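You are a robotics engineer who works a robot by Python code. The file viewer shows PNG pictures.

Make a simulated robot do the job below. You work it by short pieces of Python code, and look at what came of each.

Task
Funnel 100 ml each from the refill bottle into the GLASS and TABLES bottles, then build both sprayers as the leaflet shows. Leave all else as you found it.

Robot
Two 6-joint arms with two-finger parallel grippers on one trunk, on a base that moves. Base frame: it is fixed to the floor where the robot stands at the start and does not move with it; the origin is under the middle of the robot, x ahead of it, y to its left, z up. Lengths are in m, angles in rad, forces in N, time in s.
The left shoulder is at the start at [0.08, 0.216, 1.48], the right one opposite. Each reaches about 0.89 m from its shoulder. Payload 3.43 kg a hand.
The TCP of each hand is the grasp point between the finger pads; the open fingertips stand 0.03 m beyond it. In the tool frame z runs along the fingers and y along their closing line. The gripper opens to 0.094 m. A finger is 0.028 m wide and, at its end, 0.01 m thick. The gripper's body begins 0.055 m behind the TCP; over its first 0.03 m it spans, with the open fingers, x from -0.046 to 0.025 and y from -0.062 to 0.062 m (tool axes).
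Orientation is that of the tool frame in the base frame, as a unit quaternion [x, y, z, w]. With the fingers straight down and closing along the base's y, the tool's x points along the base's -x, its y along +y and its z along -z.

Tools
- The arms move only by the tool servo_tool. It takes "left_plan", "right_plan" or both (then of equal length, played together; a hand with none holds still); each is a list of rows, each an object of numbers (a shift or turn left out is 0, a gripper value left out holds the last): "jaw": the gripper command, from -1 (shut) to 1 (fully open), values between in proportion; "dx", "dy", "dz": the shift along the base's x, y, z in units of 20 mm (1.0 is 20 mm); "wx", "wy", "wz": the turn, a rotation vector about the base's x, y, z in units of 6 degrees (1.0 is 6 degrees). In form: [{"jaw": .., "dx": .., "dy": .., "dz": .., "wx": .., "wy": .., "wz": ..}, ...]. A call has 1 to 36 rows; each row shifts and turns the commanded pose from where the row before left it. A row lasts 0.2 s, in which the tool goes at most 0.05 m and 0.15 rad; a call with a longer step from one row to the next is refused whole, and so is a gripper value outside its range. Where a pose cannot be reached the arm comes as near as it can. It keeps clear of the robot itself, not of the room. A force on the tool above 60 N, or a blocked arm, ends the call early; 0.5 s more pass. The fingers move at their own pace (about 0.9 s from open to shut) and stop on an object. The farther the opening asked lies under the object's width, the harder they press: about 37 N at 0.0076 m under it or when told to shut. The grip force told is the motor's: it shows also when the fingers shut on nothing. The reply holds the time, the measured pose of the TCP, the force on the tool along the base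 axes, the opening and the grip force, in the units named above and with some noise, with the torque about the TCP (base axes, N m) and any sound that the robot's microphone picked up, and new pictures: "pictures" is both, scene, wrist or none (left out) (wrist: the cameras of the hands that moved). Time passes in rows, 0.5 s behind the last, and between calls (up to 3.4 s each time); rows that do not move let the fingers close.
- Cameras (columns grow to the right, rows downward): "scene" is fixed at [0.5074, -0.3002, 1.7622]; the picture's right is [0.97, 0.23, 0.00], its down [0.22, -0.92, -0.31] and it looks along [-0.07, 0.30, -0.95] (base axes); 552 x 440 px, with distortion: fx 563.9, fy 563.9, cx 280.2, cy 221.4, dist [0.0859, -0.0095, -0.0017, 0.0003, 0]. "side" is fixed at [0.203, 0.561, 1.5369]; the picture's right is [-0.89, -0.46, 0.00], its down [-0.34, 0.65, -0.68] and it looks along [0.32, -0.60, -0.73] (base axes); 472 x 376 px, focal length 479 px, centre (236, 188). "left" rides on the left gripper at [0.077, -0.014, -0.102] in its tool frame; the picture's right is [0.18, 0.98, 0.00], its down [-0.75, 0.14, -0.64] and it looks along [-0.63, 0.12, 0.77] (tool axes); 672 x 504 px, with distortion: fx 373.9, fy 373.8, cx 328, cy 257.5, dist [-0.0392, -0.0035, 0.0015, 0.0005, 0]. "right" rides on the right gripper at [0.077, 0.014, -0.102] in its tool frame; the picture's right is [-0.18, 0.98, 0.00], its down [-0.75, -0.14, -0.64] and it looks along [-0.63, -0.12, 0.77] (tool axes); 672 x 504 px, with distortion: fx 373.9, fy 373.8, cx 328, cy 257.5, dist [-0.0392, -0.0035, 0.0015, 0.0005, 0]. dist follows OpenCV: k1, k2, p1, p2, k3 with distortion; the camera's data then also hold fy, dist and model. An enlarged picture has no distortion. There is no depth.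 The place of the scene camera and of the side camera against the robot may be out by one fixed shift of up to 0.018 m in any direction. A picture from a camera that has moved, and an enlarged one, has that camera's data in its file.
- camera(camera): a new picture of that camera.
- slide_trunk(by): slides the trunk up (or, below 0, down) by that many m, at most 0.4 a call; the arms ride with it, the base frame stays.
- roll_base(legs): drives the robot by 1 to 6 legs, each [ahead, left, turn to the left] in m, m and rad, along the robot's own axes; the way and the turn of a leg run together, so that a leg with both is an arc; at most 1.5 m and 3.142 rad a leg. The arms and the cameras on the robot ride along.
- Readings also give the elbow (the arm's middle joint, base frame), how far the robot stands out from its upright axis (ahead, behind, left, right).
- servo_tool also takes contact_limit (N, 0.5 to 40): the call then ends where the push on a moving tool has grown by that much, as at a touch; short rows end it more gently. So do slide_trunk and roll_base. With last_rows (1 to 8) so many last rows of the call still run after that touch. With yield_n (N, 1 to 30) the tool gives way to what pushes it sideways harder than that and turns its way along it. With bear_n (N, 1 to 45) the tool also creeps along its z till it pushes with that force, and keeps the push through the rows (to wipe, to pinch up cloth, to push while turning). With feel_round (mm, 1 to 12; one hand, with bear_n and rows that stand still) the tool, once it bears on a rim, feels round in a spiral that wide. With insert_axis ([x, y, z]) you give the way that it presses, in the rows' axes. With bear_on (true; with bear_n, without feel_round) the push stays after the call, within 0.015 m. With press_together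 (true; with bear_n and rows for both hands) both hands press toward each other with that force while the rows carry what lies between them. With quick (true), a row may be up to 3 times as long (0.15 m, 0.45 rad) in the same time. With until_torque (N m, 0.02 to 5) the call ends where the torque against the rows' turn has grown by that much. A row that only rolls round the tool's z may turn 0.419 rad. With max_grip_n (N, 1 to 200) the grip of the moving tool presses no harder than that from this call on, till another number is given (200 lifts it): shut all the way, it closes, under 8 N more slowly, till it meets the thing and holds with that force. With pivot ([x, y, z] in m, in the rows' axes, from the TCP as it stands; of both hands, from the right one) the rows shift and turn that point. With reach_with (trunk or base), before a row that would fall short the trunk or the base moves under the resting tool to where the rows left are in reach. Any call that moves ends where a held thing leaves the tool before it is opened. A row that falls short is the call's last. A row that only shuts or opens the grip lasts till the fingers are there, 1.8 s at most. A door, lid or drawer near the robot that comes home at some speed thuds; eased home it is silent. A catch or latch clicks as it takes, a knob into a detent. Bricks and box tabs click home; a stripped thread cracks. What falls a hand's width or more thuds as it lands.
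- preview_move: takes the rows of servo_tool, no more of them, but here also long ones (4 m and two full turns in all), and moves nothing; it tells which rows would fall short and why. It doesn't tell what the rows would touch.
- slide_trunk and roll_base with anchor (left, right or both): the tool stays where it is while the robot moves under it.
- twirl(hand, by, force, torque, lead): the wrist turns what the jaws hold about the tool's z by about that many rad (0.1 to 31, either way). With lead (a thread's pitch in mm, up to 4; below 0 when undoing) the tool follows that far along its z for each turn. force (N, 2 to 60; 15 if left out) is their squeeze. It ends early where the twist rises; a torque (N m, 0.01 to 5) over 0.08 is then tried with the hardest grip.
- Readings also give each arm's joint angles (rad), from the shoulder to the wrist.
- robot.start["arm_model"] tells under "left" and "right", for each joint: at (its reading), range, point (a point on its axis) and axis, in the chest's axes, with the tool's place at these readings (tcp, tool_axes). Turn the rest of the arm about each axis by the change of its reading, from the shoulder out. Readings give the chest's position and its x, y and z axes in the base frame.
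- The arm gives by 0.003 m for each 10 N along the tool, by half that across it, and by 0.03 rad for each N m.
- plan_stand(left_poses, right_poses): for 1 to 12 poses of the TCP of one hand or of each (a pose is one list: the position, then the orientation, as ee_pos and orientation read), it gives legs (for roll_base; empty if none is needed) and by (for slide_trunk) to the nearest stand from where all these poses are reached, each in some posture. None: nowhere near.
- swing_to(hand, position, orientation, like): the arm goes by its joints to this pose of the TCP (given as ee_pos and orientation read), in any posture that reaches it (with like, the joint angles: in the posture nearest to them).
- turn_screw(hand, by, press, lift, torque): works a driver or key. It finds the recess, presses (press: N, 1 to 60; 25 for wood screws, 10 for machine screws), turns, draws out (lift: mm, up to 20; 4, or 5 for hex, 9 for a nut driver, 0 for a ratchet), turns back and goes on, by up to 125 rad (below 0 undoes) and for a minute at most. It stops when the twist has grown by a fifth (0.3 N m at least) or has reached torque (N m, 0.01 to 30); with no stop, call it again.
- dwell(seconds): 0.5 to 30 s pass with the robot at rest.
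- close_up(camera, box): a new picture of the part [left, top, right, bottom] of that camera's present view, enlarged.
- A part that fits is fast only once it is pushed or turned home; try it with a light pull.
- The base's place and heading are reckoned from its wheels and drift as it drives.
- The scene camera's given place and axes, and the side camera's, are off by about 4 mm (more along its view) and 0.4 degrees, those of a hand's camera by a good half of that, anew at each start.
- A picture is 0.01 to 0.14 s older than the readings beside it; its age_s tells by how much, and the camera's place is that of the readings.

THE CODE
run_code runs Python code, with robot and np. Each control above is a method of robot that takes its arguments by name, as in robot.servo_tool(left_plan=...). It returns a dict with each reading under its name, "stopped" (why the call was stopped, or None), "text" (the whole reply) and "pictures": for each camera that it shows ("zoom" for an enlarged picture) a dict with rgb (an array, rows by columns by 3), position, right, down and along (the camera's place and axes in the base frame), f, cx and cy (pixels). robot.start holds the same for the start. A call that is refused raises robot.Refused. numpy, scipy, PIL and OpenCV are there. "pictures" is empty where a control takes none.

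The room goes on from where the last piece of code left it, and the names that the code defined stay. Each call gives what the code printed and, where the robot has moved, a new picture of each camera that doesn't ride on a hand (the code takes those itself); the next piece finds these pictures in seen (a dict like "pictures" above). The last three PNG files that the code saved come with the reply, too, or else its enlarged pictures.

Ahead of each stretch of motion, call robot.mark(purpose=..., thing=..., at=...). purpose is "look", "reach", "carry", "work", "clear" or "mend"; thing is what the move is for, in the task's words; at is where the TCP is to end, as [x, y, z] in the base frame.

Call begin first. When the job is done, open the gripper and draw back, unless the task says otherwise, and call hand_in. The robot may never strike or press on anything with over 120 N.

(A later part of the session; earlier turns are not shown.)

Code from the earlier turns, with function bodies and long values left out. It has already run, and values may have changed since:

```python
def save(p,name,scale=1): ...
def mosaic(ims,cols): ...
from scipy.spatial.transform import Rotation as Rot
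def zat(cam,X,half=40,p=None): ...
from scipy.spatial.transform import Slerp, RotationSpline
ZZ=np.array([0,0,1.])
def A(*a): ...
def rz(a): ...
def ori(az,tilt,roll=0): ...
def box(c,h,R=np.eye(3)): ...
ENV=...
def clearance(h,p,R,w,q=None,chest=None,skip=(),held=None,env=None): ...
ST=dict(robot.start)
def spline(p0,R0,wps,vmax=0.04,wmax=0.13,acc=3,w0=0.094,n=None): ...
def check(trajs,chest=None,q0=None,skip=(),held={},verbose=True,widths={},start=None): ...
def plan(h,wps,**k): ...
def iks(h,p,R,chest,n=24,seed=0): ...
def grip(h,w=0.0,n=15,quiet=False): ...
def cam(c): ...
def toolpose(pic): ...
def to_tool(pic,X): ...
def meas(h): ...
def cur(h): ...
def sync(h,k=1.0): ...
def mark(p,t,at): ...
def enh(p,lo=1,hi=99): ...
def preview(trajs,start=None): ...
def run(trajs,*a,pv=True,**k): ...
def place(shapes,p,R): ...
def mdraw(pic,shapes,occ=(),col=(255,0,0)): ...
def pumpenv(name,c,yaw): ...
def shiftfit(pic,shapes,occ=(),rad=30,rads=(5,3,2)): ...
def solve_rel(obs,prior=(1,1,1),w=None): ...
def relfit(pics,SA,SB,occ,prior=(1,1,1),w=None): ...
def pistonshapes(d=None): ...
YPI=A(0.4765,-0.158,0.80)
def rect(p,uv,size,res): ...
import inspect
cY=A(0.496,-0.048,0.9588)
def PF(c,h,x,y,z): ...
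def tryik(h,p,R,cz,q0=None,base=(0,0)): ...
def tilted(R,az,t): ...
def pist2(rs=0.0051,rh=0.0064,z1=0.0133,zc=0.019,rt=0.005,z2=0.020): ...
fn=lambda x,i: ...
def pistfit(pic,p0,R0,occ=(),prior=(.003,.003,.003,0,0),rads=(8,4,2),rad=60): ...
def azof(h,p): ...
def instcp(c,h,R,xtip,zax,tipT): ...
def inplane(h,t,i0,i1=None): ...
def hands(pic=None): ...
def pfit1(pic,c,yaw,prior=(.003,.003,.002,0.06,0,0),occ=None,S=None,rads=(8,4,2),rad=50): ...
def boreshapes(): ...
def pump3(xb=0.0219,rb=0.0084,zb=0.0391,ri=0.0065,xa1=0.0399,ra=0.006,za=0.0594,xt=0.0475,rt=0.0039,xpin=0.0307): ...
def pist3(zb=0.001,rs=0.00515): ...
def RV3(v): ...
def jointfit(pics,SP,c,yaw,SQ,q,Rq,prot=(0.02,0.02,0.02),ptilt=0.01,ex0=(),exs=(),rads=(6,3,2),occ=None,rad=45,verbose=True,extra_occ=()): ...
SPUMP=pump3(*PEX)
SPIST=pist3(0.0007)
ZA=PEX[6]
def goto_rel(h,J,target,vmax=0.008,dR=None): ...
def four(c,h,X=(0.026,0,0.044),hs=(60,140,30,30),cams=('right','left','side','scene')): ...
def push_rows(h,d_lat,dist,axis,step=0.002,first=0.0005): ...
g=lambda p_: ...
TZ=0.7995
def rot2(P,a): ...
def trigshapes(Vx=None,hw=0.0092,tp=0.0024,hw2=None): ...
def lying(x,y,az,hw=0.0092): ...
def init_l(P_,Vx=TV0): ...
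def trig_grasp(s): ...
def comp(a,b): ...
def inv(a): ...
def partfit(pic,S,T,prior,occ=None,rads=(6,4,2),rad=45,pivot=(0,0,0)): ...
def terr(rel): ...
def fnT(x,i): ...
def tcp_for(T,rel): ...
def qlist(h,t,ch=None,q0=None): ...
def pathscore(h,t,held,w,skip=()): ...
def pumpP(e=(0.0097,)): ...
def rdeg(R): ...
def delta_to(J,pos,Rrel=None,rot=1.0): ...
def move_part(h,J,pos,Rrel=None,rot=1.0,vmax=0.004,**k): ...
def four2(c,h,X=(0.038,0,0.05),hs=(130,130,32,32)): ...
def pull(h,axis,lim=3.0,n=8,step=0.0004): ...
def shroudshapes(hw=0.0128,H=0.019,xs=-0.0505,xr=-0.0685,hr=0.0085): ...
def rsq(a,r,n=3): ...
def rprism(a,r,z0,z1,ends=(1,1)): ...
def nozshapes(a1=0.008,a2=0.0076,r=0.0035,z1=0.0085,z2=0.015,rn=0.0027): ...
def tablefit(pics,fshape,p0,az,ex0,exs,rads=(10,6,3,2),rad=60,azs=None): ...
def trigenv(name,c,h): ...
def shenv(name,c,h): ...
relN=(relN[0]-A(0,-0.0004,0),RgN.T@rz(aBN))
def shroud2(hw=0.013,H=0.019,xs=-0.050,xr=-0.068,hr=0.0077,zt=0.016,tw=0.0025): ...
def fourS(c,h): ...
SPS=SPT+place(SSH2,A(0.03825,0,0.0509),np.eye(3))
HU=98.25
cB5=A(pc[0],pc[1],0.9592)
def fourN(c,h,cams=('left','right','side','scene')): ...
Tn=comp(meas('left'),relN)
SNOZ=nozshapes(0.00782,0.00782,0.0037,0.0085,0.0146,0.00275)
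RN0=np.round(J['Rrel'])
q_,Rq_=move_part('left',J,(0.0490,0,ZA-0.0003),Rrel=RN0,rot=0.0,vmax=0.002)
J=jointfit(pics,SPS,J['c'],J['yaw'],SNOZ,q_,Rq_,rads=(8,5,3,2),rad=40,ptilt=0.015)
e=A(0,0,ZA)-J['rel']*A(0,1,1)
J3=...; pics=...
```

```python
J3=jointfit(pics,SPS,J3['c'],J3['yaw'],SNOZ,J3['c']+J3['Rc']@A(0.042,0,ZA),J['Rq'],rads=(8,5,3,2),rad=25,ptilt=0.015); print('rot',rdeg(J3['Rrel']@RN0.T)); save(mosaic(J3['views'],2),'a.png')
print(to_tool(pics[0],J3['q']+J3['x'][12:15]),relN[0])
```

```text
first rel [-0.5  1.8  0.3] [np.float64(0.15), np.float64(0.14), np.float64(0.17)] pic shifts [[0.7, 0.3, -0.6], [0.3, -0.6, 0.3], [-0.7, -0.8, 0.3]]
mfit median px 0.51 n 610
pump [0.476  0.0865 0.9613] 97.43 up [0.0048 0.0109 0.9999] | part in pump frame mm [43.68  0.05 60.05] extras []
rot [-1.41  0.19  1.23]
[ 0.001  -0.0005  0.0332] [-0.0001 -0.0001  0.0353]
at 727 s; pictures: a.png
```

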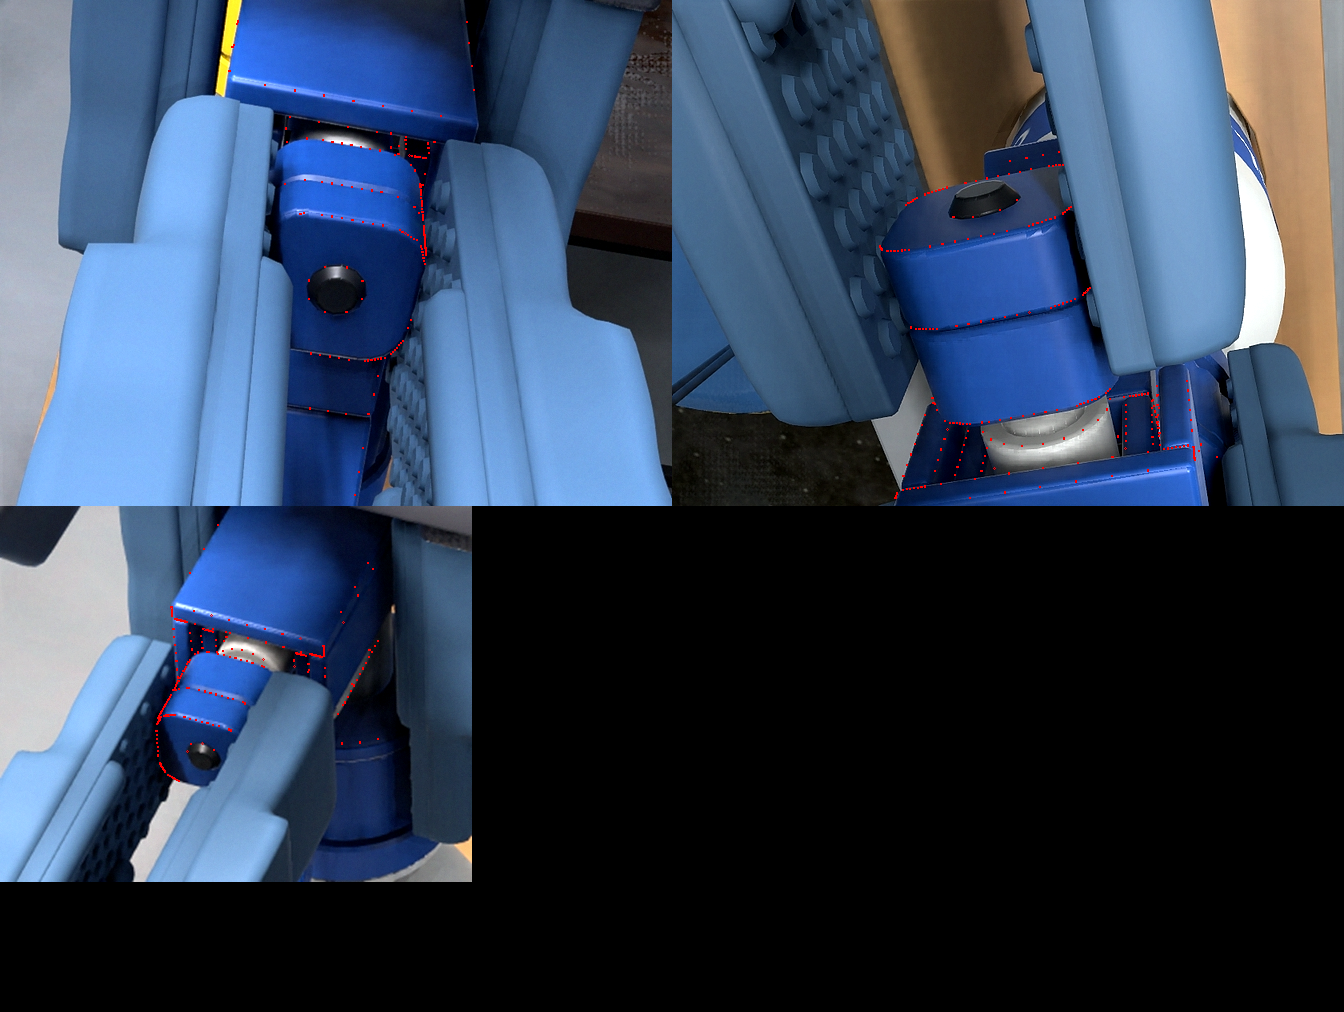

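```python
ax=-J3['Rc'][:,0]; pm0=meas('left')[0]; ph0=meas('right')[0]
t=push_rows('left',J3['Rc']@A(0,0,-0.0004),0.020,ax,step=0.0018,first=0.0015)
r=run({'left':t+[t[-1]]},contact_limit=19,free=False,max_grip_n=200); print(ST['right_force'],'adv',(meas('left')[0]-pm0)@ax,'holder moved',(meas('right')[0]-ph0)@ax)
pics=fourN(J3['c'],J3['yaw'],('left','right','side'))
J4=jointfit(pics,SPS,J3['c']+ax*((meas('right')[0]-ph0)@ax),J3['yaw'],SNOZ,J3['c']+J3['Rc']@A(0.0402 if 'snap' in r['text'] else 0.0435,0,ZA)+ax*((meas('right')[0]-ph0)@ax),J3['Rq'],rads=(8,5,3,2),rad=40,ptilt=0.02); print('rot',rdeg(J4['Rrel']@RN0.T)); save(mosaic(J4['views'],2),'a.png')
```

```text
t=733.8 stopped=stopped in row 13 (left hand): the force on the tool changed by as much as was asked; the commanded pose now lies on the row's line, as far along as the tool got chest=1.497
 left p=[0.4688, 0.1522, 1.0223] q=[ 0.38  0.14  0.    1.15  1.51 -1.79  1.28] w=0.0155 g=28.6 F=[0.4, 1.4, 5.7] T=[-0.17, -0.06, -0.01]
 heard: snap
 stopped in row 13 (left hand): the force on the tool changed by as much as was asked; the commanded pose now lies on the row's line, as far along as the tool got
  off(mm,deg) left [-0.2  9.   3.5] [-0.5  -0.47  0.05]
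[-0.5, 1.5, -0.1] adv 0.011083811176046239 holder moved 0.0051289148118882424
first rel [-0.8 -1.9  0.3] [np.float64(0.68), np.float64(1.43), np.float64(1.22)] pic shifts [[1.0, -0.4, 0.8], [-1.5, 3.8, -1.5], [0.9, -1.6, 1.8]]
mfit median px 0.54 n 377
pump [0.477  0.0828 0.9614] 98.47 up [ 0.0023 -0.0104  0.9999] | part in pump frame mm [40.14  0.47 60.32] extras []
rot [ 3.58  1.73 -0.68]
at 735 s; pictures: scene, side, a.png
```

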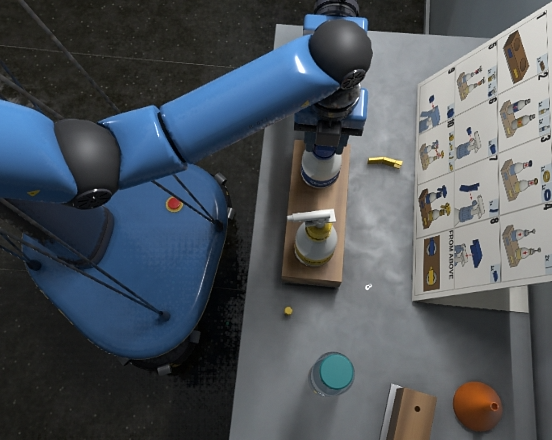

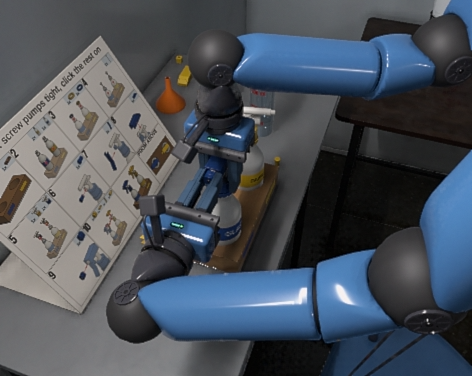

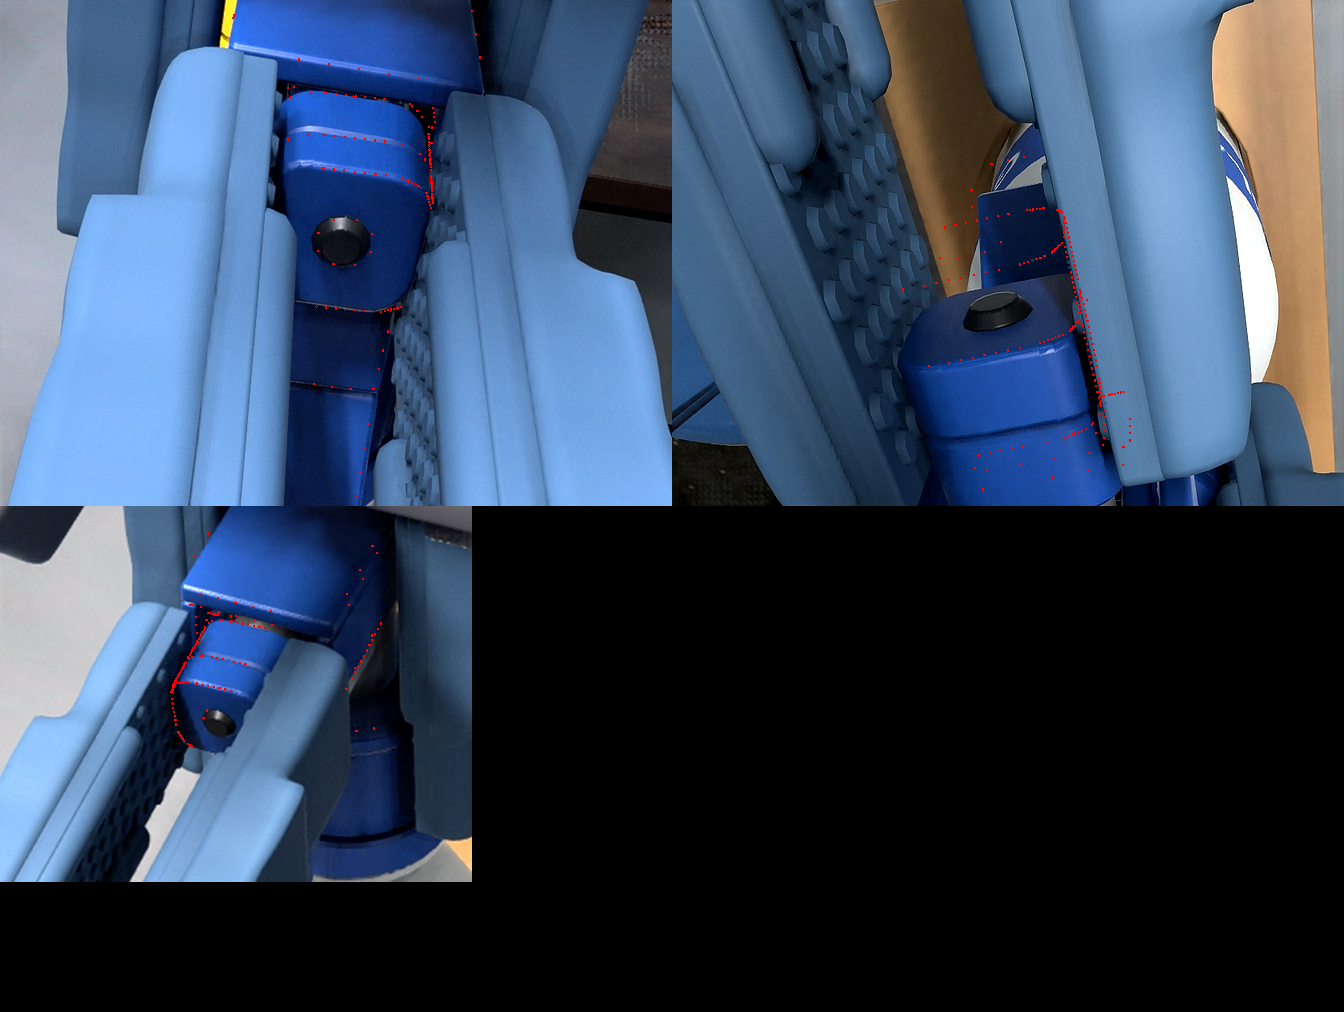

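```python
print(cur('right')[0],meas('right')[0],cur('left')[0],meas('left')[0])
sync('right')
r=pull('left',ax,3.5,n=12,step=0.0005); print(ST['right_force'],ST['right_ee_pos'])
pics=[zat('left',PF(J4['c'],98,0.04,0,0.06),85),zat('right',PF(J4['c'],98,0.04,0,0.0595),150),zat('side',PF(J4['c'],98,0.04,0,0.0595),25)]
save(mosaic([enh(z_)['rgb'] for z_ in pics],2),'a.png')
```

```text
[0.476  0.0895 0.9926] [0.4784 0.0836 0.9952] [0.4679 0.152  1.0187] [0.4688 0.1522 1.0223]
t=739.4 stopped=stopped in row 3 (left hand): the force on the tool changed by as much as was asked; the commanded pose now lies on the row's line, as far along as the tool got chest=1.497
 left p=[0.4685, 0.154, 1.0219] q=[ 0.37  0.15  0.    1.15  1.51 -1.79  1.29] w=0.0155 g=27.8 F=[-0.2, 1.1, 2.5] T=[-0.09, 0.02, -0.01]
 stopped in row 3 (left hand): the force on the tool changed by as much as was asked; the commanded pose now lies on the row's line, as far along as the tool got
  off(mm,deg) left [ 1.4 -4.   3.2] [-0.87 -0.15  0.06]
moved out 0.0018276763796049803
[-0.5, 1.8, 0.3] [0.4789, 0.0833, 0.9953]
at 740 s; pictures: scene, side, a.png
```

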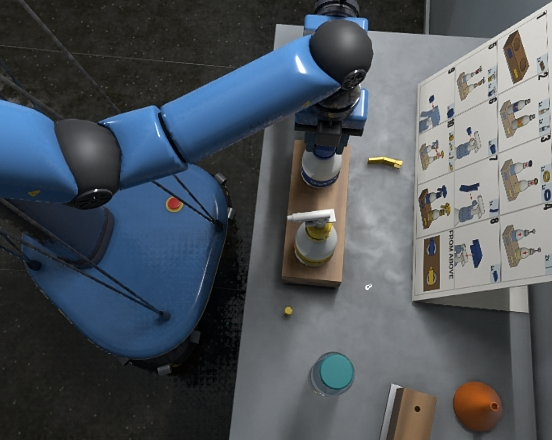

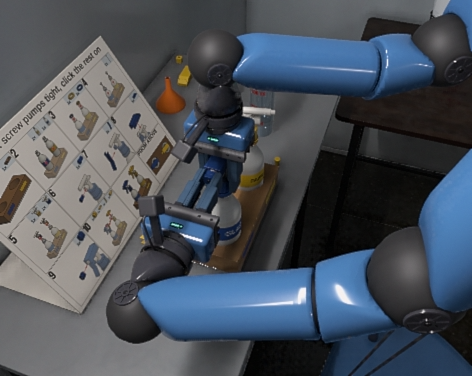

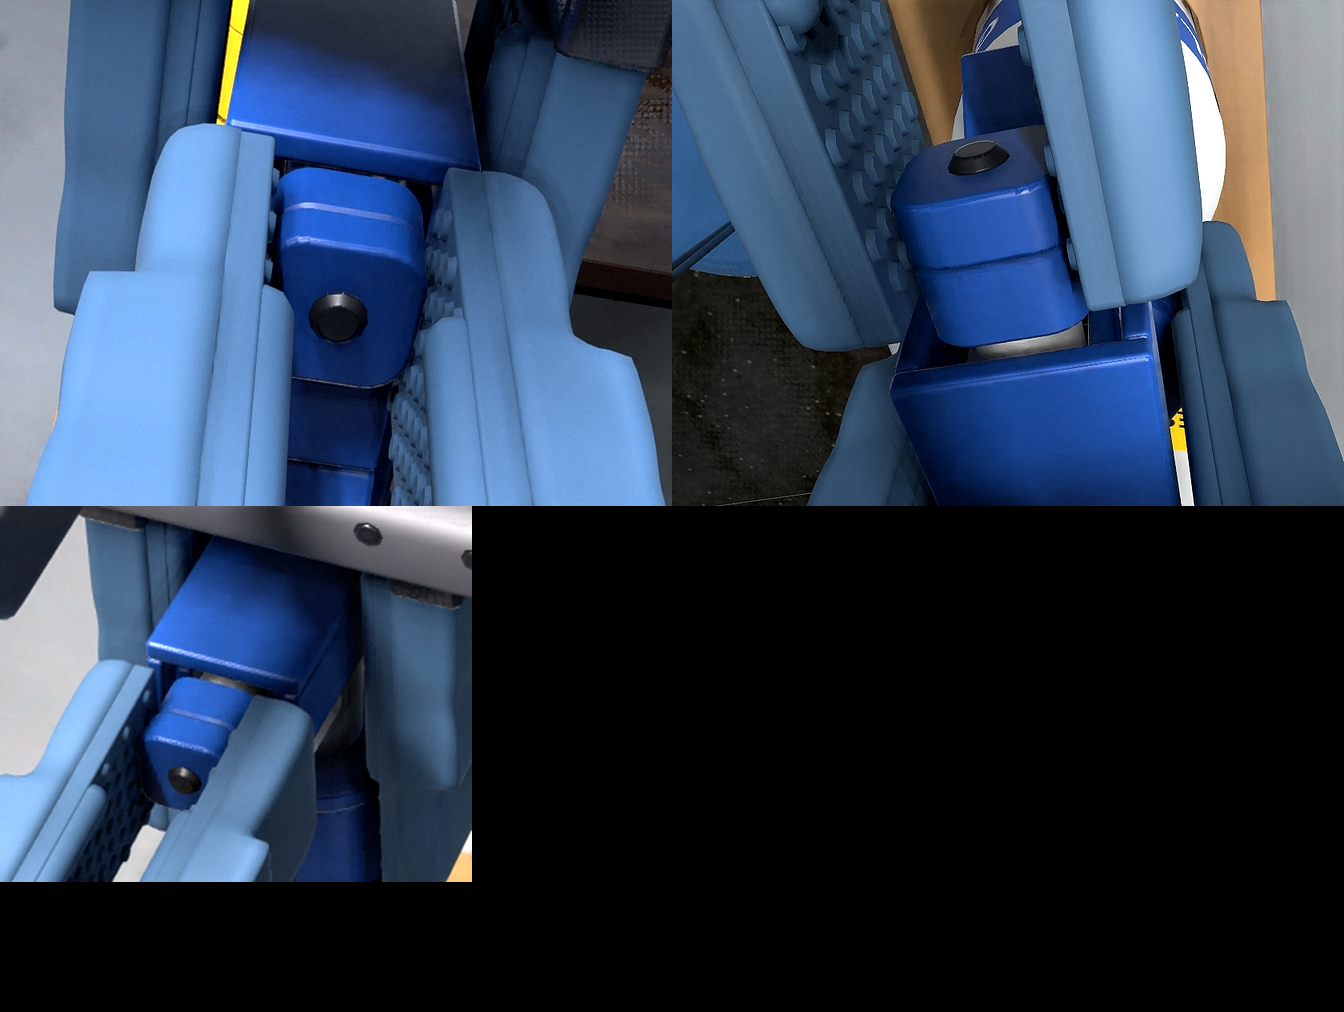

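```python
sync('left',0.5)
r=pull('left',ax,4.2,n=12,step=0.0006); print(ST['right_force'],ST['right_ee_pos'])
pics=[zat('left',PF(J4['c'],98,0.04,0,0.06),85),zat('right',PF(J4['c'],98,0.04,0,0.0595),150),zat('side',PF(J4['c'],98,0.04,0,0.0595),25)]
c_=A(0.478,0.0845,0.961)
J5=jointfit(pics,SPS,c_,97.5,SNOZ,PF(c_,97.5,0.0402,0,ZA),rz(97.5)@RN0,rads=(10,6,3,2),rad=70,ptilt=0.03); print('rot',rdeg(J5['Rrel']@RN0.T)); save(mosaic(J5['views'],2),'a.png')
```

```text
t=745.4 stopped=stopped in row 6 (left hand): the force on the tool changed by as much as was asked; the commanded pose now lies on the row's line, as far along as the tool got chest=1.497
 left p=[0.4676, 0.155, 1.0213] q=[ 0.38  0.15  0.    1.15  1.51 -1.8   1.29] w=0.0155 g=27.9 F=[0.3, -0.5, 1.7] T=[-0.08, -0.01, 0.01]
 stopped in row 6 (left hand): the force on the tool changed by as much as was asked; the commanded pose now lies on the row's line, as far along as the tool got
  off(mm,deg) left [ 0.5 -6.1  1.1] [-0.43 -0.19 -0.09]
moved out 0.0011140515089678006
[-0.2, 0.6, -0.1] [0.4785, 0.0839, 0.9952]
first rel [-0.1  0.3  1. ] [np.float64(0.48), np.float64(0.12), np.float64(0.4)] pic shifts [[0.7, -0.7, 1.4], [0.8, -3.1, 2.3], [-1.3, -3.3, 2.1]]
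mfit median px 0.50 n 536
pump [0.4772 0.0817 0.9609] 97.24 up [ 0.0194 -0.0142  0.9997] | part in pump frame mm [40.33  0.15 60.41] extras []
rot [-1.55  2.3   1.12]
at 746 s; pictures: scene, side, a.png
```

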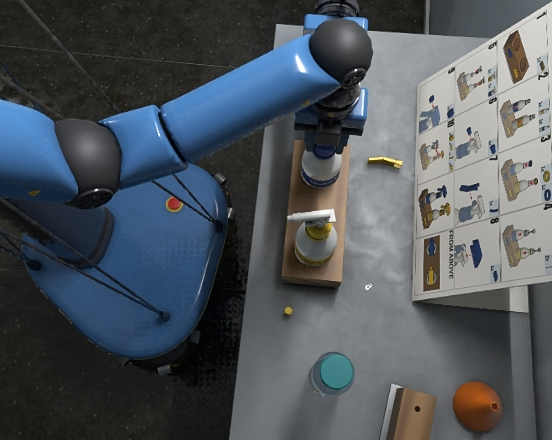

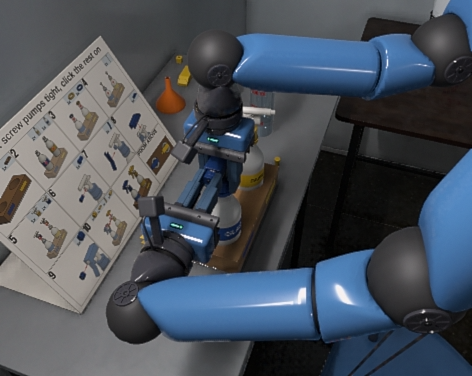

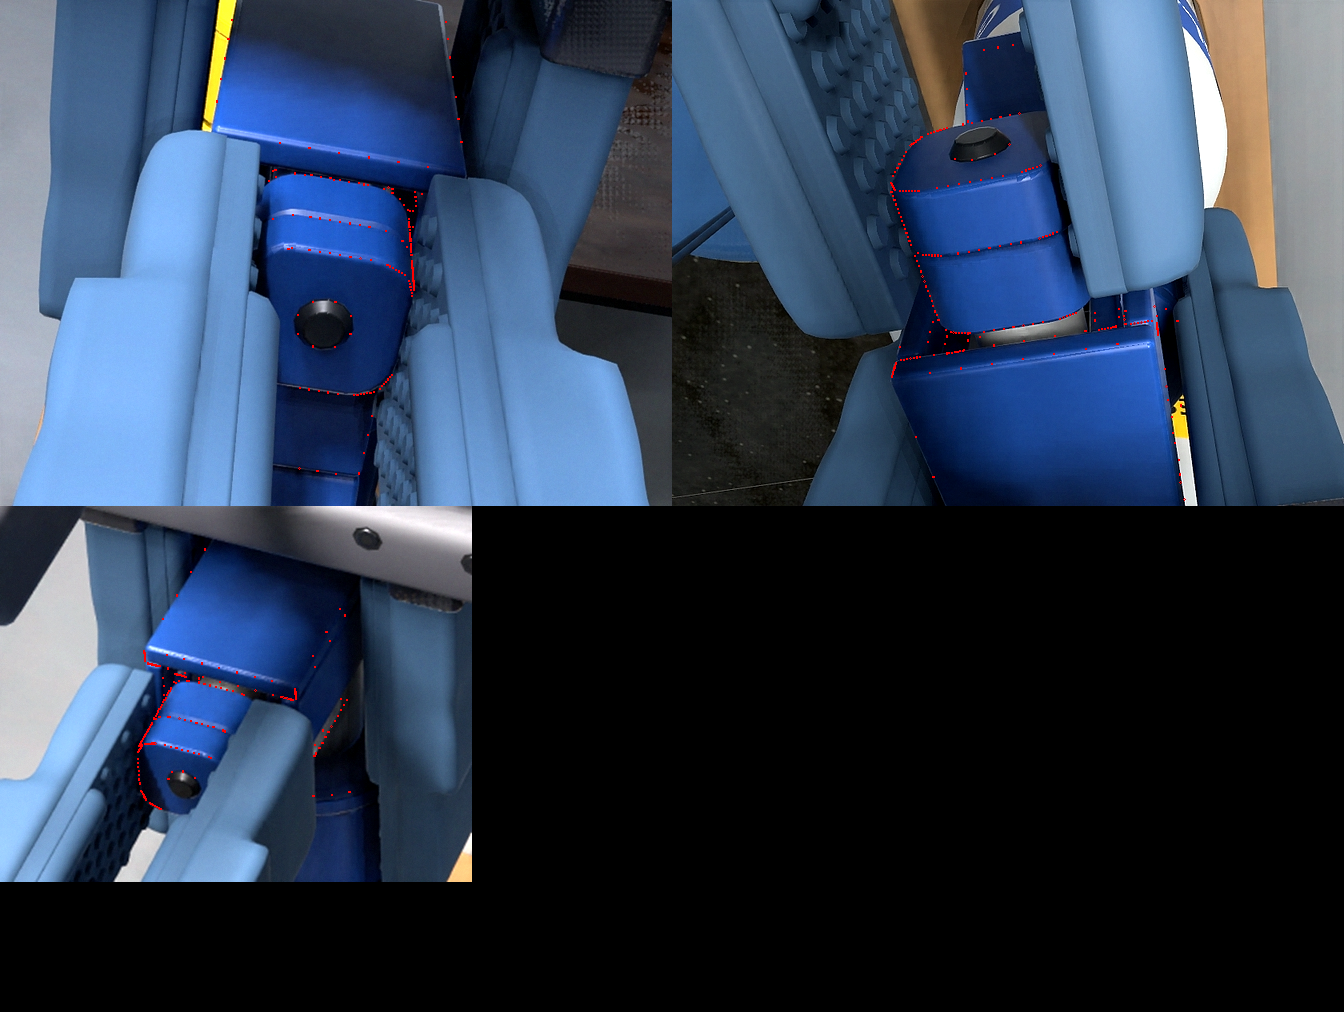

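```python
cG=A(0.4766,0.0899,0.9593)
for k in [k for k in ENV if k.startswith('bpump')]: ENV.pop(k)
def fullenv(name,c,h,trig=True,shroud=True,noz=True):
    for k in [k for k in ENV if k.startswith(name)]: ENV.pop(k)
    pumpenv(name,c,h)
    if trig: trigenv(name,c,h)
    if shroud: shenv(name,c,h)
    if noz: ENV[name+'n']=box(PF(c,h,0.048,0,0.0595),(0.008,0.008,0.008),rz(h))
fullenv('bpump',cG,HU)
ch=A(0,0,1.496)
for hh in (205,215,220,225,230,240):
    pumpenv('ypump',cY,hh)
    for xo in (0,0.026):
        p_,R_=comp((PF(cY,hh,0.036+xo,0,0.064),rz(hh)),trig_grasp(1)); sols=iks('left',p_,R_,ch)
        print(hh,xo,[np.round(q_,2).tolist() for q_ in sols],clearance('left',p_,R_,0.011,np.array(sols[0]),ch,skip=('ypump','ypump2','ypump3','Tneck','Tfl'))[:2] if len(sols) else None)
    R_=ori(hh-180,90); p_=PF(cY,hh,0.055,0,0.039); sols=iks('right',p_,R_,ch); print('   piston',[np.round(q_,2).tolist() for q_ in sols])
    print('   Rhold',tryik('right',PF(cY,hh,-0.004,0,0.068),ori(hh-180,0),1.496))
pumpenv('ypump',cY,200)
```

```text
205 0 [[-0.26, -0.07, 0.0, 1.23, 1.89, -0.94, 1.53], [-0.26, -0.07, 0.0, 1.23, -1.25, 0.94, -1.61]] [(0.0004, 'bpumps', 'cam'), (0.0048, 'bpump', 'body')]
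205 0.026 [[-0.32, -0.12, 0.0, 1.28, 1.93, -0.89, 1.51], [-0.32, -0.12, 0.0, 1.28, -1.22, 0.89, -1.63]] [(0.0203, 'bpumps', 'cam'), (0.0288, 'bpump2', 'cam')]
   piston [[-0.31, -0.36, 0.0, 1.57, 2.79, -0.38, -2.82], [-0.31, -0.36, 0.0, 1.57, -0.35, 0.38, 0.32]]
   Rhold (0.0, array([-0.38,  0.3 ,  0.  ,  1.62,  0.  , -1.91, -0.05]))
215 0 [[-0.38, -0.12, 0.0, 1.29, 2.11, -0.69, 1.38], [-0.38, -0.12, 0.0, 1.29, -1.03, 0.69, -1.76]] [(0.0167, 'bpumps', 'cam'), (0.018, 'Tsh', 'finger')]
215 0.026 [[-0.47, -0.16, 0.0, 1.32, 2.21, -0.63, 1.3], [-0.47, -0.16, 0.0, 1.32, -0.94, 0.63, -1.84]] [(0.0361, 'Tsh', 'finger'), (0.0377, 'bpumps', 'cam')]
   piston [[-0.09, -0.33, 0.0, 1.55, 2.11, -0.62, -2.2], [-0.09, -0.33, 0.0, 1.55, -1.03, 0.62, 0.94]]
   Rhold (0.0, array([-0.38,  0.3 ,  0.  ,  1.62,  0.  , -1.91, -0.23]))
220 0 [[-0.45, -0.14, 0.0, 1.31, 2.3, -0.57, 1.23], [-0.45, -0.14, 0.0, 1.31, -0.85, 0.57, -1.91]] [(0.018, 'Tsh', 'finger'), (0.0257, 'bpumps', 'cam')]
220 0.026 [[-0.55, -0.17, 0.0, 1.33, 2.44, -0.52, 1.11], [-0.55, -0.17, 0.0, 1.33, -0.71, 0.52, -2.03]] [(0.036, 'Tsh', 'finger'), (0.0416, 'Tbody', 'finger')]
   piston [[-0.0, -0.29, 0.0, 1.53, 1.95, -0.76, -2.07], [-0.0, -0.3, 0.0, 1.53, -1.19, 0.76, 1.07]]
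   Rhold (0.0, array([-0.39,  0.3 ,  0.  ,  1.62,  0.  , -1.91, -0.31]))
225 0 [[-0.53, -0.15, 0.0, 1.31, 2.56, -0.48, 1.0], [-0.53, -0.15, 0.0, 1.31, -0.58, 0.48, -2.14]] [(0.018, 'Tsh', 'finger'), (0.033, 'Tbody', 'finger')]
225 0.026 [[-0.63, -0.16, 0.0, 1.33, 2.77, -0.43, 0.81], [-0.63, -0.16, 0.0, 1.33, -0.38, 0.43, -2.33]] [(0.0359, 'Tsh', 'finger'), (0.0415, 'Tbody', 'finger')]
   piston [[0.07, -0.25, 0.0, 1.49, 1.85, -0.9, -2.0], [0.07, -0.25, 0.0, 1.49, -1.3, 0.9, 1.14]]
   Rhold (0.0, array([-0.39,  0.3 ,  0.  ,  1.62,  0.  , -1.91, -0.4 ]))
230 0 [[-0.61, -0.15, 0.0, 1.31, -0.22, 0.42, -2.47]] [(0.0179, 'Tsh', 'finger'), (0.033, 'Tbody', 'finger')]
230 0.026 [[-0.71, -0.15, 0.0, 1.32, 0.03, 0.41, -2.7]] [(0.0359, 'Tsh', 'finger'), (0.0414, 'Tbody', 'finger')]
   piston [[0.13, -0.21, 0.0, 1.45, 1.77, -1.03, -1.95], [0.13, -0.21, 0.0, 1.45, -1.37, 1.03, 1.19]]
   Rhold (0.0, array([-0.39,  0.29,  0.  ,  1.62,  0.  , -1.91, -0.49]))
240 0 [[-0.76, -0.12, 0.0, 1.29, -2.6, -0.46, -0.03]] [(0.0178, 'Tsh', 'finger'), (0.033, 'Tbody', 'finger')]
240 0.026 [[-0.85, -0.1, 0.0, 1.27, 0.71, 0.51, 2.97], [-0.85, -0.1, 0.0, 1.27, -2.43, -0.51, -0.17]] [(0.0357, 'Tsh', 'finger'), (0.0414, 'Tbody', 'finger')]
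   piston [[0.2, -0.1, 0.0, 1.35, 1.68, -1.26, -1.9], [0.2, -0.1, 0.0, 1.35, -1.47, 1.26, 1.24]]
   Rhold (0.0, array([-0.39,  0.29,  0.  ,  1.62,  0.  , -1.91, -0.66]))
at 746 s; pictures: none, as the robot has not moved
```

```python
zc=zat('scene',PF(cY,200,0.012,0,0.04),40); cY1,hY1,v=pfit1(zc,cY,200,S=SPUMP,prior=(.003,.003,.0005,0.06,0,0)); print(cY1,hY1)
zp=zat('scene',A(YPI[0],YPI[1],0.81),14); Tp,v2=partfit(zp,SPIST,(A(YPI[0],YPI[1],TZ),np.eye(3)),(.003,.003,0,0,0,0),rad=80); print(Tp[0])
save(mosaic([v['rgb'],v2],2),'a.png')
pL,RL=cur('left'); pR,RR=cur('right'); cY2=A(cY1[0],cY1[1],0.9595); hY2=hY1; pumpenv('ypump',cY2,hY2)
foot=A(0.4766,0.0899,0.80); dv=(A(0.4768,0.0895,pR[2])-pR); ang=np.cross(ZZ,dv)/(pR[2]-0.80); print(dv,ang)
pR1=pR+dv*0.9-ZZ*0.001; RR1=RV3(ang*0.8)@RR
Rp=ori(8.5,0); PP=A(Tp[0][0],Tp[0][1],0.8445)
PholdY=PF(cY2,hY2,-0.004,0,0.068); RholdY=ori(hY2-180,0)
# rows 0-4: left lets go and backs off; the right then stands the bottle up and opens
tL0=[(pL,RL,0.028)]*2+spline(pL,RL,[(pL-0.04*RL[:,2],RL,0.03)],w0=0.028,vmax=0.018,acc=2)
tR0=[(pR,RR,0.0)]*4+spline(pR,RR,[(pR1,RR1,0.0)],w0=0,n=3)
tL0+=[tL0[-1]]*(len(tR0)-len(tL0)); print(len(tL0),len(tR0))
pL1=tL0[-1][0]
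WR=[(pR1+A(0,0,0.068),ori(-82,0),0.05),(A(0.483,0.0,1.083),tilted(ori(-60,0),28,10),0.04),(A(0.48,-0.11,1.065),tilted(ori(-25,0),18,8),0.03),(PP+A(0,-0.003,0.13),ori(0,0),0.028),(PP+A(0,0,0.03),Rp,0.028)]
tR1=[(pR1,RR1,0.05)]+spline(pR1,RR1,WR,w0=0.05,acc=4)
sl=Slerp([0,1],Rot.from_matrix([RL,RholdY]))
WL=[(A(0.455,0.19,1.075),sl(0.25).as_matrix(),0.035),(A(0.465,0.09,1.10),sl(0.62).as_matrix(),0.04),(PholdY+A(-0.005,0.02,0.05),tilted(rz(6)@RholdY,-30,9),0.04),(PholdY,RholdY,0.036)]
tL1=spline(pL1,RL,WL,w0=0.03,acc=4,vmax=0.035); tL1=[(pL1,RL,0.03)]*7+tL1
print(len(tL1),len(tR1))
q,st=check({'left':(tL0+tL1)[5:],'right':(tR0+tR1)[5:]},skip=('bpump','bpump2','bpump3','Gneck','Gfl'),widths={'right':0.05})
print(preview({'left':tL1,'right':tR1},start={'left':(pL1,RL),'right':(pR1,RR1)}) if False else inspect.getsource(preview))
```

```text
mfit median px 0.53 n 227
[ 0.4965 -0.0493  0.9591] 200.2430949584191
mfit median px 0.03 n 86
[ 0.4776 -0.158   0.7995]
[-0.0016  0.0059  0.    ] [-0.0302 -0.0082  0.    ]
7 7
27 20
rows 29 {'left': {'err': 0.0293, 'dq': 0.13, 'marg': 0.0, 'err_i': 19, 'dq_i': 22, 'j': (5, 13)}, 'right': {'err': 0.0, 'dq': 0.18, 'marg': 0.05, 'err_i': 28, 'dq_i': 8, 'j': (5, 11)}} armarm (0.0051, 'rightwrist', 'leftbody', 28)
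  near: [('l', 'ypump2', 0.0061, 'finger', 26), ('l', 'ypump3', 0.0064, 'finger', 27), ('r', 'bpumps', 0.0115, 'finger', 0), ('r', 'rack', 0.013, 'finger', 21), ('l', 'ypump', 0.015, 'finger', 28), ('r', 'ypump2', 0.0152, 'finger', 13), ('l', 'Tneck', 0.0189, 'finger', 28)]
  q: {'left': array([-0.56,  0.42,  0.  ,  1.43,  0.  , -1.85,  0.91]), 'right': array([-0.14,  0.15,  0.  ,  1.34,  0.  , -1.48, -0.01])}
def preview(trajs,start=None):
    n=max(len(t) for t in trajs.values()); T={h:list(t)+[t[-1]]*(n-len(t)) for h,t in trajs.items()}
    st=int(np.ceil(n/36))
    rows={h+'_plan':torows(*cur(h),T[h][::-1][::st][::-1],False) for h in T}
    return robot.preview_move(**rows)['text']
at 751 s; pictures: a.png
```

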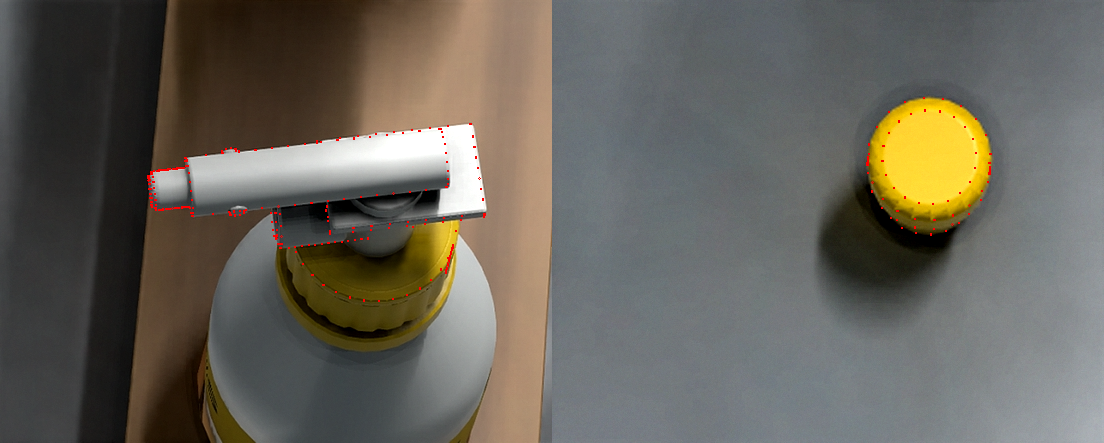

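```python
print(rdeg(tilted(ori(98.25,0),-81.75,90)@RL.T))
PwL=A(0.435,0.055,1.085); RwL=tilted(ori(35,0),-25,24)
WL=[(A(0.432,0.185,1.04),tilted(ori(85,0),-58,72),0.035),(A(0.415,0.125,1.07),tilted(ori(60,0),-35,46),0.04),(PwL,RwL,0.04)]
tL1=spline(pL1,RL,WL,w0=0.03,acc=4,vmax=0.035); tL1=[(pL1,RL,0.03)]*(len(tR1)-len(tL1))+tL1
print(len(tL1),len(tR1))
q,st=check({'left':(tL0+tL1)[5:],'right':(tR0+tR1)[8:]+[tR1[-1]]*3},skip=('Gneck','Gfl'))
q,st=check({'left':(tL0+tL1),'right':(tR0+tR1)},skip=('bpump','bpump2','bpump3','Gneck','Gfl','bpumps','bpumpn'))
print(preview({'left':tL0+tL1,'right':tR0+tR1}))
```

```text
[-0.04  0.01 -0.04]
20 20
rows 22 {'left': {'err': 0.0, 'dq': 0.17, 'marg': 0.12, 'err_i': 21, 'dq_i': 15, 'j': (5, 0)}, 'right': {'err': 0.0, 'dq': 0.18, 'marg': 0.05, 'err_i': 21, 'dq_i': 5, 'j': (5, 8)}} armarm (0.0554, 'leftfinger', 'rightbody', 0)
  near: [('r', 'bpump', 0.0068, 'finger', 0), ('r', 'bpumps', 0.0117, 'finger', 0), ('r', 'bpump3', 0.0146, 'finger', 0), ('r', 'ypump2', 0.0176, 'finger', 10), ('r', 'bpump2', 0.0182, 'finger', 0), ('l', 'bpumpn', 0.0207, 'finger', 0), ('r', 'bpumpt', 0.0209, 'finger', 2)]
  q: {'left': array([-0.42, -0.05,  0.  ,  2.18,  0.01, -1.72,  1.03]), 'right': array([-0.14,  0.15,  0.  ,  1.34,  0.  , -1.48, -0.01])}
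rows 27 {'left': {'err': 0.0, 'dq': 0.17, 'marg': 0.12, 'err_i': 26, 'dq_i': 20, 'j': (5, 5)}, 'right': {'err': 0.0, 'dq': 0.18, 'marg': 0.05, 'err_i': 26, 'dq_i': 13, 'j': (5, 16)}} armarm (0.0229, 'leftfinger', 'rightbody', 0)
  near: [('l', 'bpumpt', 0.0039, 'finger', 0), ('r', 'bpumpt', 0.013, 'finger', 6), ('l', 'bpumpt2', 0.0168, 'finger', 0), ('r', 'ypump2', 0.0176, 'finger', 18), ('r', 'bpumpt2', 0.0194, 'finger', 6), ('r', 'Tbody', 0.0212, 'body', 26), ('r', 'rack', 0.024, 'finger', 26)]
  q: {'left': array([-0.42, -0.05,  0.  ,  2.18,  0.01, -1.72,  1.03]), 'right': array([-0.14,  0.15,  0.  ,  1.34,  0.  , -1.48, -0.01])}
every row is in reach
at 755 s; pictures: scene, side
```

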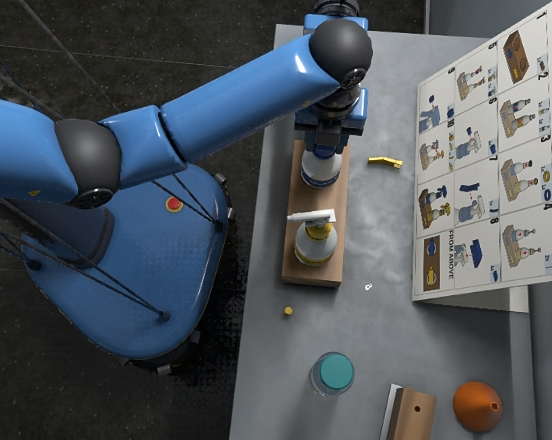

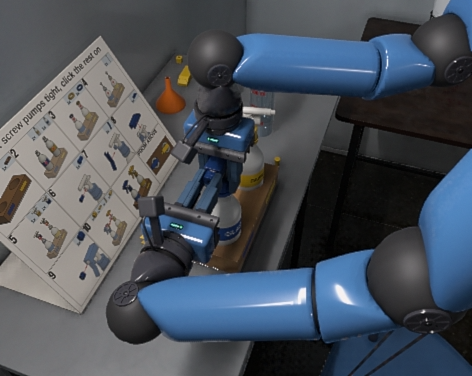

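```python
mark('clear','GLASS sprayer',pR1)
r=run({'left':tL0,'right':tR0},free=False)
mark('reach','yellow piston',PP)
r=run({'left':tL1,'right':tR1})
z=zat('right',A(PP[0],PP[1],0.812),45); PS=SPIST
p_,R_=pistfit(z,A(PP[0],PP[1],TZ),np.eye(3),hands(z)); print('base',p_,'top in tool',to_tool(z,p_+A(0,0,0.02)),toolpose(z)[0])
pl=cam('left'); zs=zat('side',PF(cG,HU,0.015,0,0.03),40); zc=zat('scene',PF(cG,HU,0.015,0,0.03),45)
save(mosaic([mdraw(enh(z),place(PS,p_,R_))['rgb'],pl['rgb'],enh(zs)['rgb'],enh(zc)['rgb']],2),'a.png')
```

```text
t=757.4 stopped=None chest=1.498
 left p=[0.4614, 0.1952, 1.0211] q=[ 0.48  0.18  0.    1.1   1.48 -1.89  1.26] w=0.0293 g=0.1 F=[0.2, -0.3, 0.7] T=[0.01, 0.0, 0.02]
 right p=[0.4765, 0.09, 0.9953] q=[-0.67  0.43  0.    1.31 -0.03 -1.76  2.1 ] w=0.0344 g=37.2 F=[-0.2, 0.1, 0.0] T=[-0.09, 0.0, -0.04]
  off(mm,deg) left [-0.7  0.6  0.8] [-0.44 -0.07  0.03]
  off(mm,deg) right [-0.5  1.1  1.1] [-0.37 -0.06  0.16]
t=762.0 stopped=None chest=1.498
 left p=[0.4358, 0.0539, 1.086] q=[-0.42 -0.05  0.    2.19  0.01 -1.72  1.03] w=0.0394 g=0.0 F=[0.2, 0.8, -0.5] T=[0.0, 0.04, 0.0]
 right p=[0.4771, -0.1583, 0.8753] q=[-0.14  0.14  0.    1.35  0.   -1.49 -0.  ] w=0.0277 g=0.0 F=[0.1, 0.1, -0.2] T=[0.02, 0.01, -0.01]
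  off(mm,deg) left [ 0.8 -1.1  1. ] [-0.31  0.05 -0.08]
  off(mm,deg) right [-0.5 -0.3  0.8] [ 0.01 -0.11  0.1 ]
mfit median px 0.51 n 97
base [ 0.4787 -0.159   0.7993] top in tool [-0.0004 -0.0003  0.0579] [ 0.4782 -0.1588  0.8772]
at 763 s; pictures: scene, side, a.png
```

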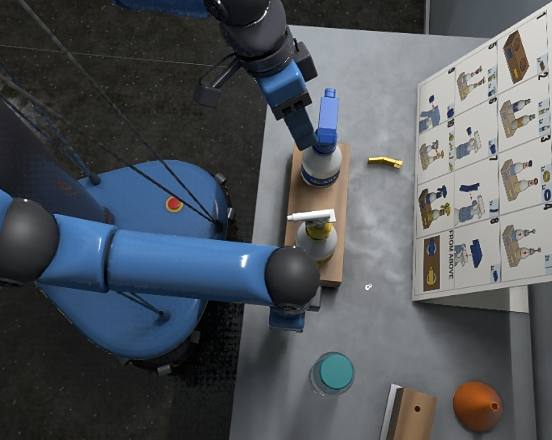

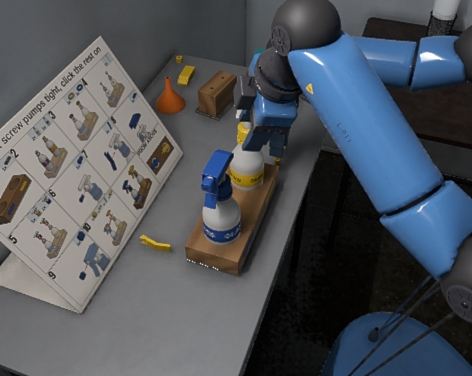

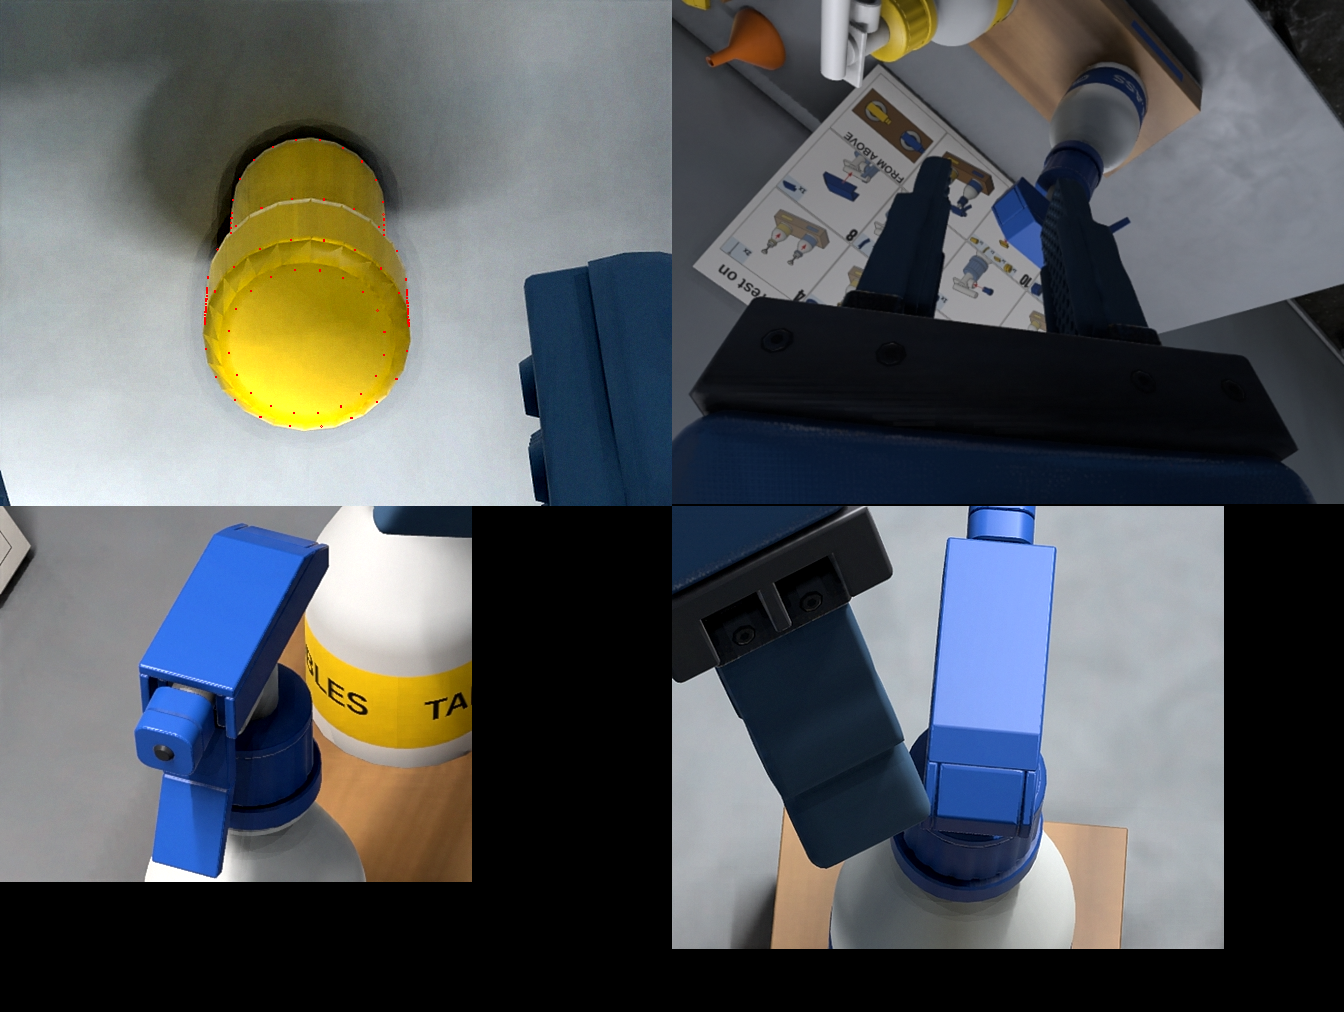

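```python
p,R=cur('right'); off=to_tool(z,p_+A(0,0,0.02))-A(0,-0.0008,0); tgt=p+R@A(off[0],off[1],0.0322)
r=run({'right':plan('right',[(tgt,R,0.022)],vmax=0.009,acc=2)},free=False)
z=zat('right',p_+A(0,0,0.012),45); p_,R_=pistfit(z,p_,np.eye(3),hands(z)); top=to_tool(z,p_+A(0,0,0.02)); print('top in tool',top,toolpose(z)[0])
dz=top[2]-0.0247
if abs(dz)>0.0011:
    p2=tgt+R@A(0,0,dz*0.9); r=run({'right':[(p2,R,0.019),(p2,R,0.018)]},quiet=True,free=False)
r=grip('right',0.0,30)
z=zat('right',p_+A(0,0,0.012),45); p_,R_=pistfit(z,p_,np.eye(3),hands(z),prior=(.003,.003,.003,0.03,0.03)); print('base',p_,R_[:,2],'top in tool',to_tool(z,p_+R_@A(0,0,0.02)))
pT,RT=toolpose(z); pistT=(to_tool(z,p_),RT.T@R_)
save(mdraw(enh(z),place(PS,p_,R_),hands(z)),'a.png')
```

```text
t=768.5 stopped=None chest=1.498
 right p=[0.4771, -0.1578, 0.8419] q=[-0.14  0.17  0.    1.2   0.   -1.38 -0.  ] w=0.0225 g=0.2 F=[0.1, 0.1, 0.0] T=[-0.01, 0.0, -0.01]
  off(mm,deg) right [-0.6 -0.2 -0.6] [ 0.01 -0.08  0.07]
mfit median px 0.77 n 94
top in tool [ 0.0002 -0.0001  0.0237] [ 0.48   -0.1586  0.843 ]
t=770.1 stopped=None chest=1.498
 right p=[0.4773, -0.1579, 0.8419] q=[-0.14  0.17  0.    1.2   0.   -1.38 -0.01] w=0.0116 g=27.9 F=[-0.1, -0.4, -1.2] mean=[0.01, 0.27, -0.28] T=[-0.01, 0.02, -0.03]
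mfit median px 0.45 n 36
base [ 0.4804 -0.1594  0.7993] [ 0.0117 -0.0089  0.9999] top in tool [-0.0001 -0.0011  0.0237]
at 770 s; pictures: scene, side, a.png
```

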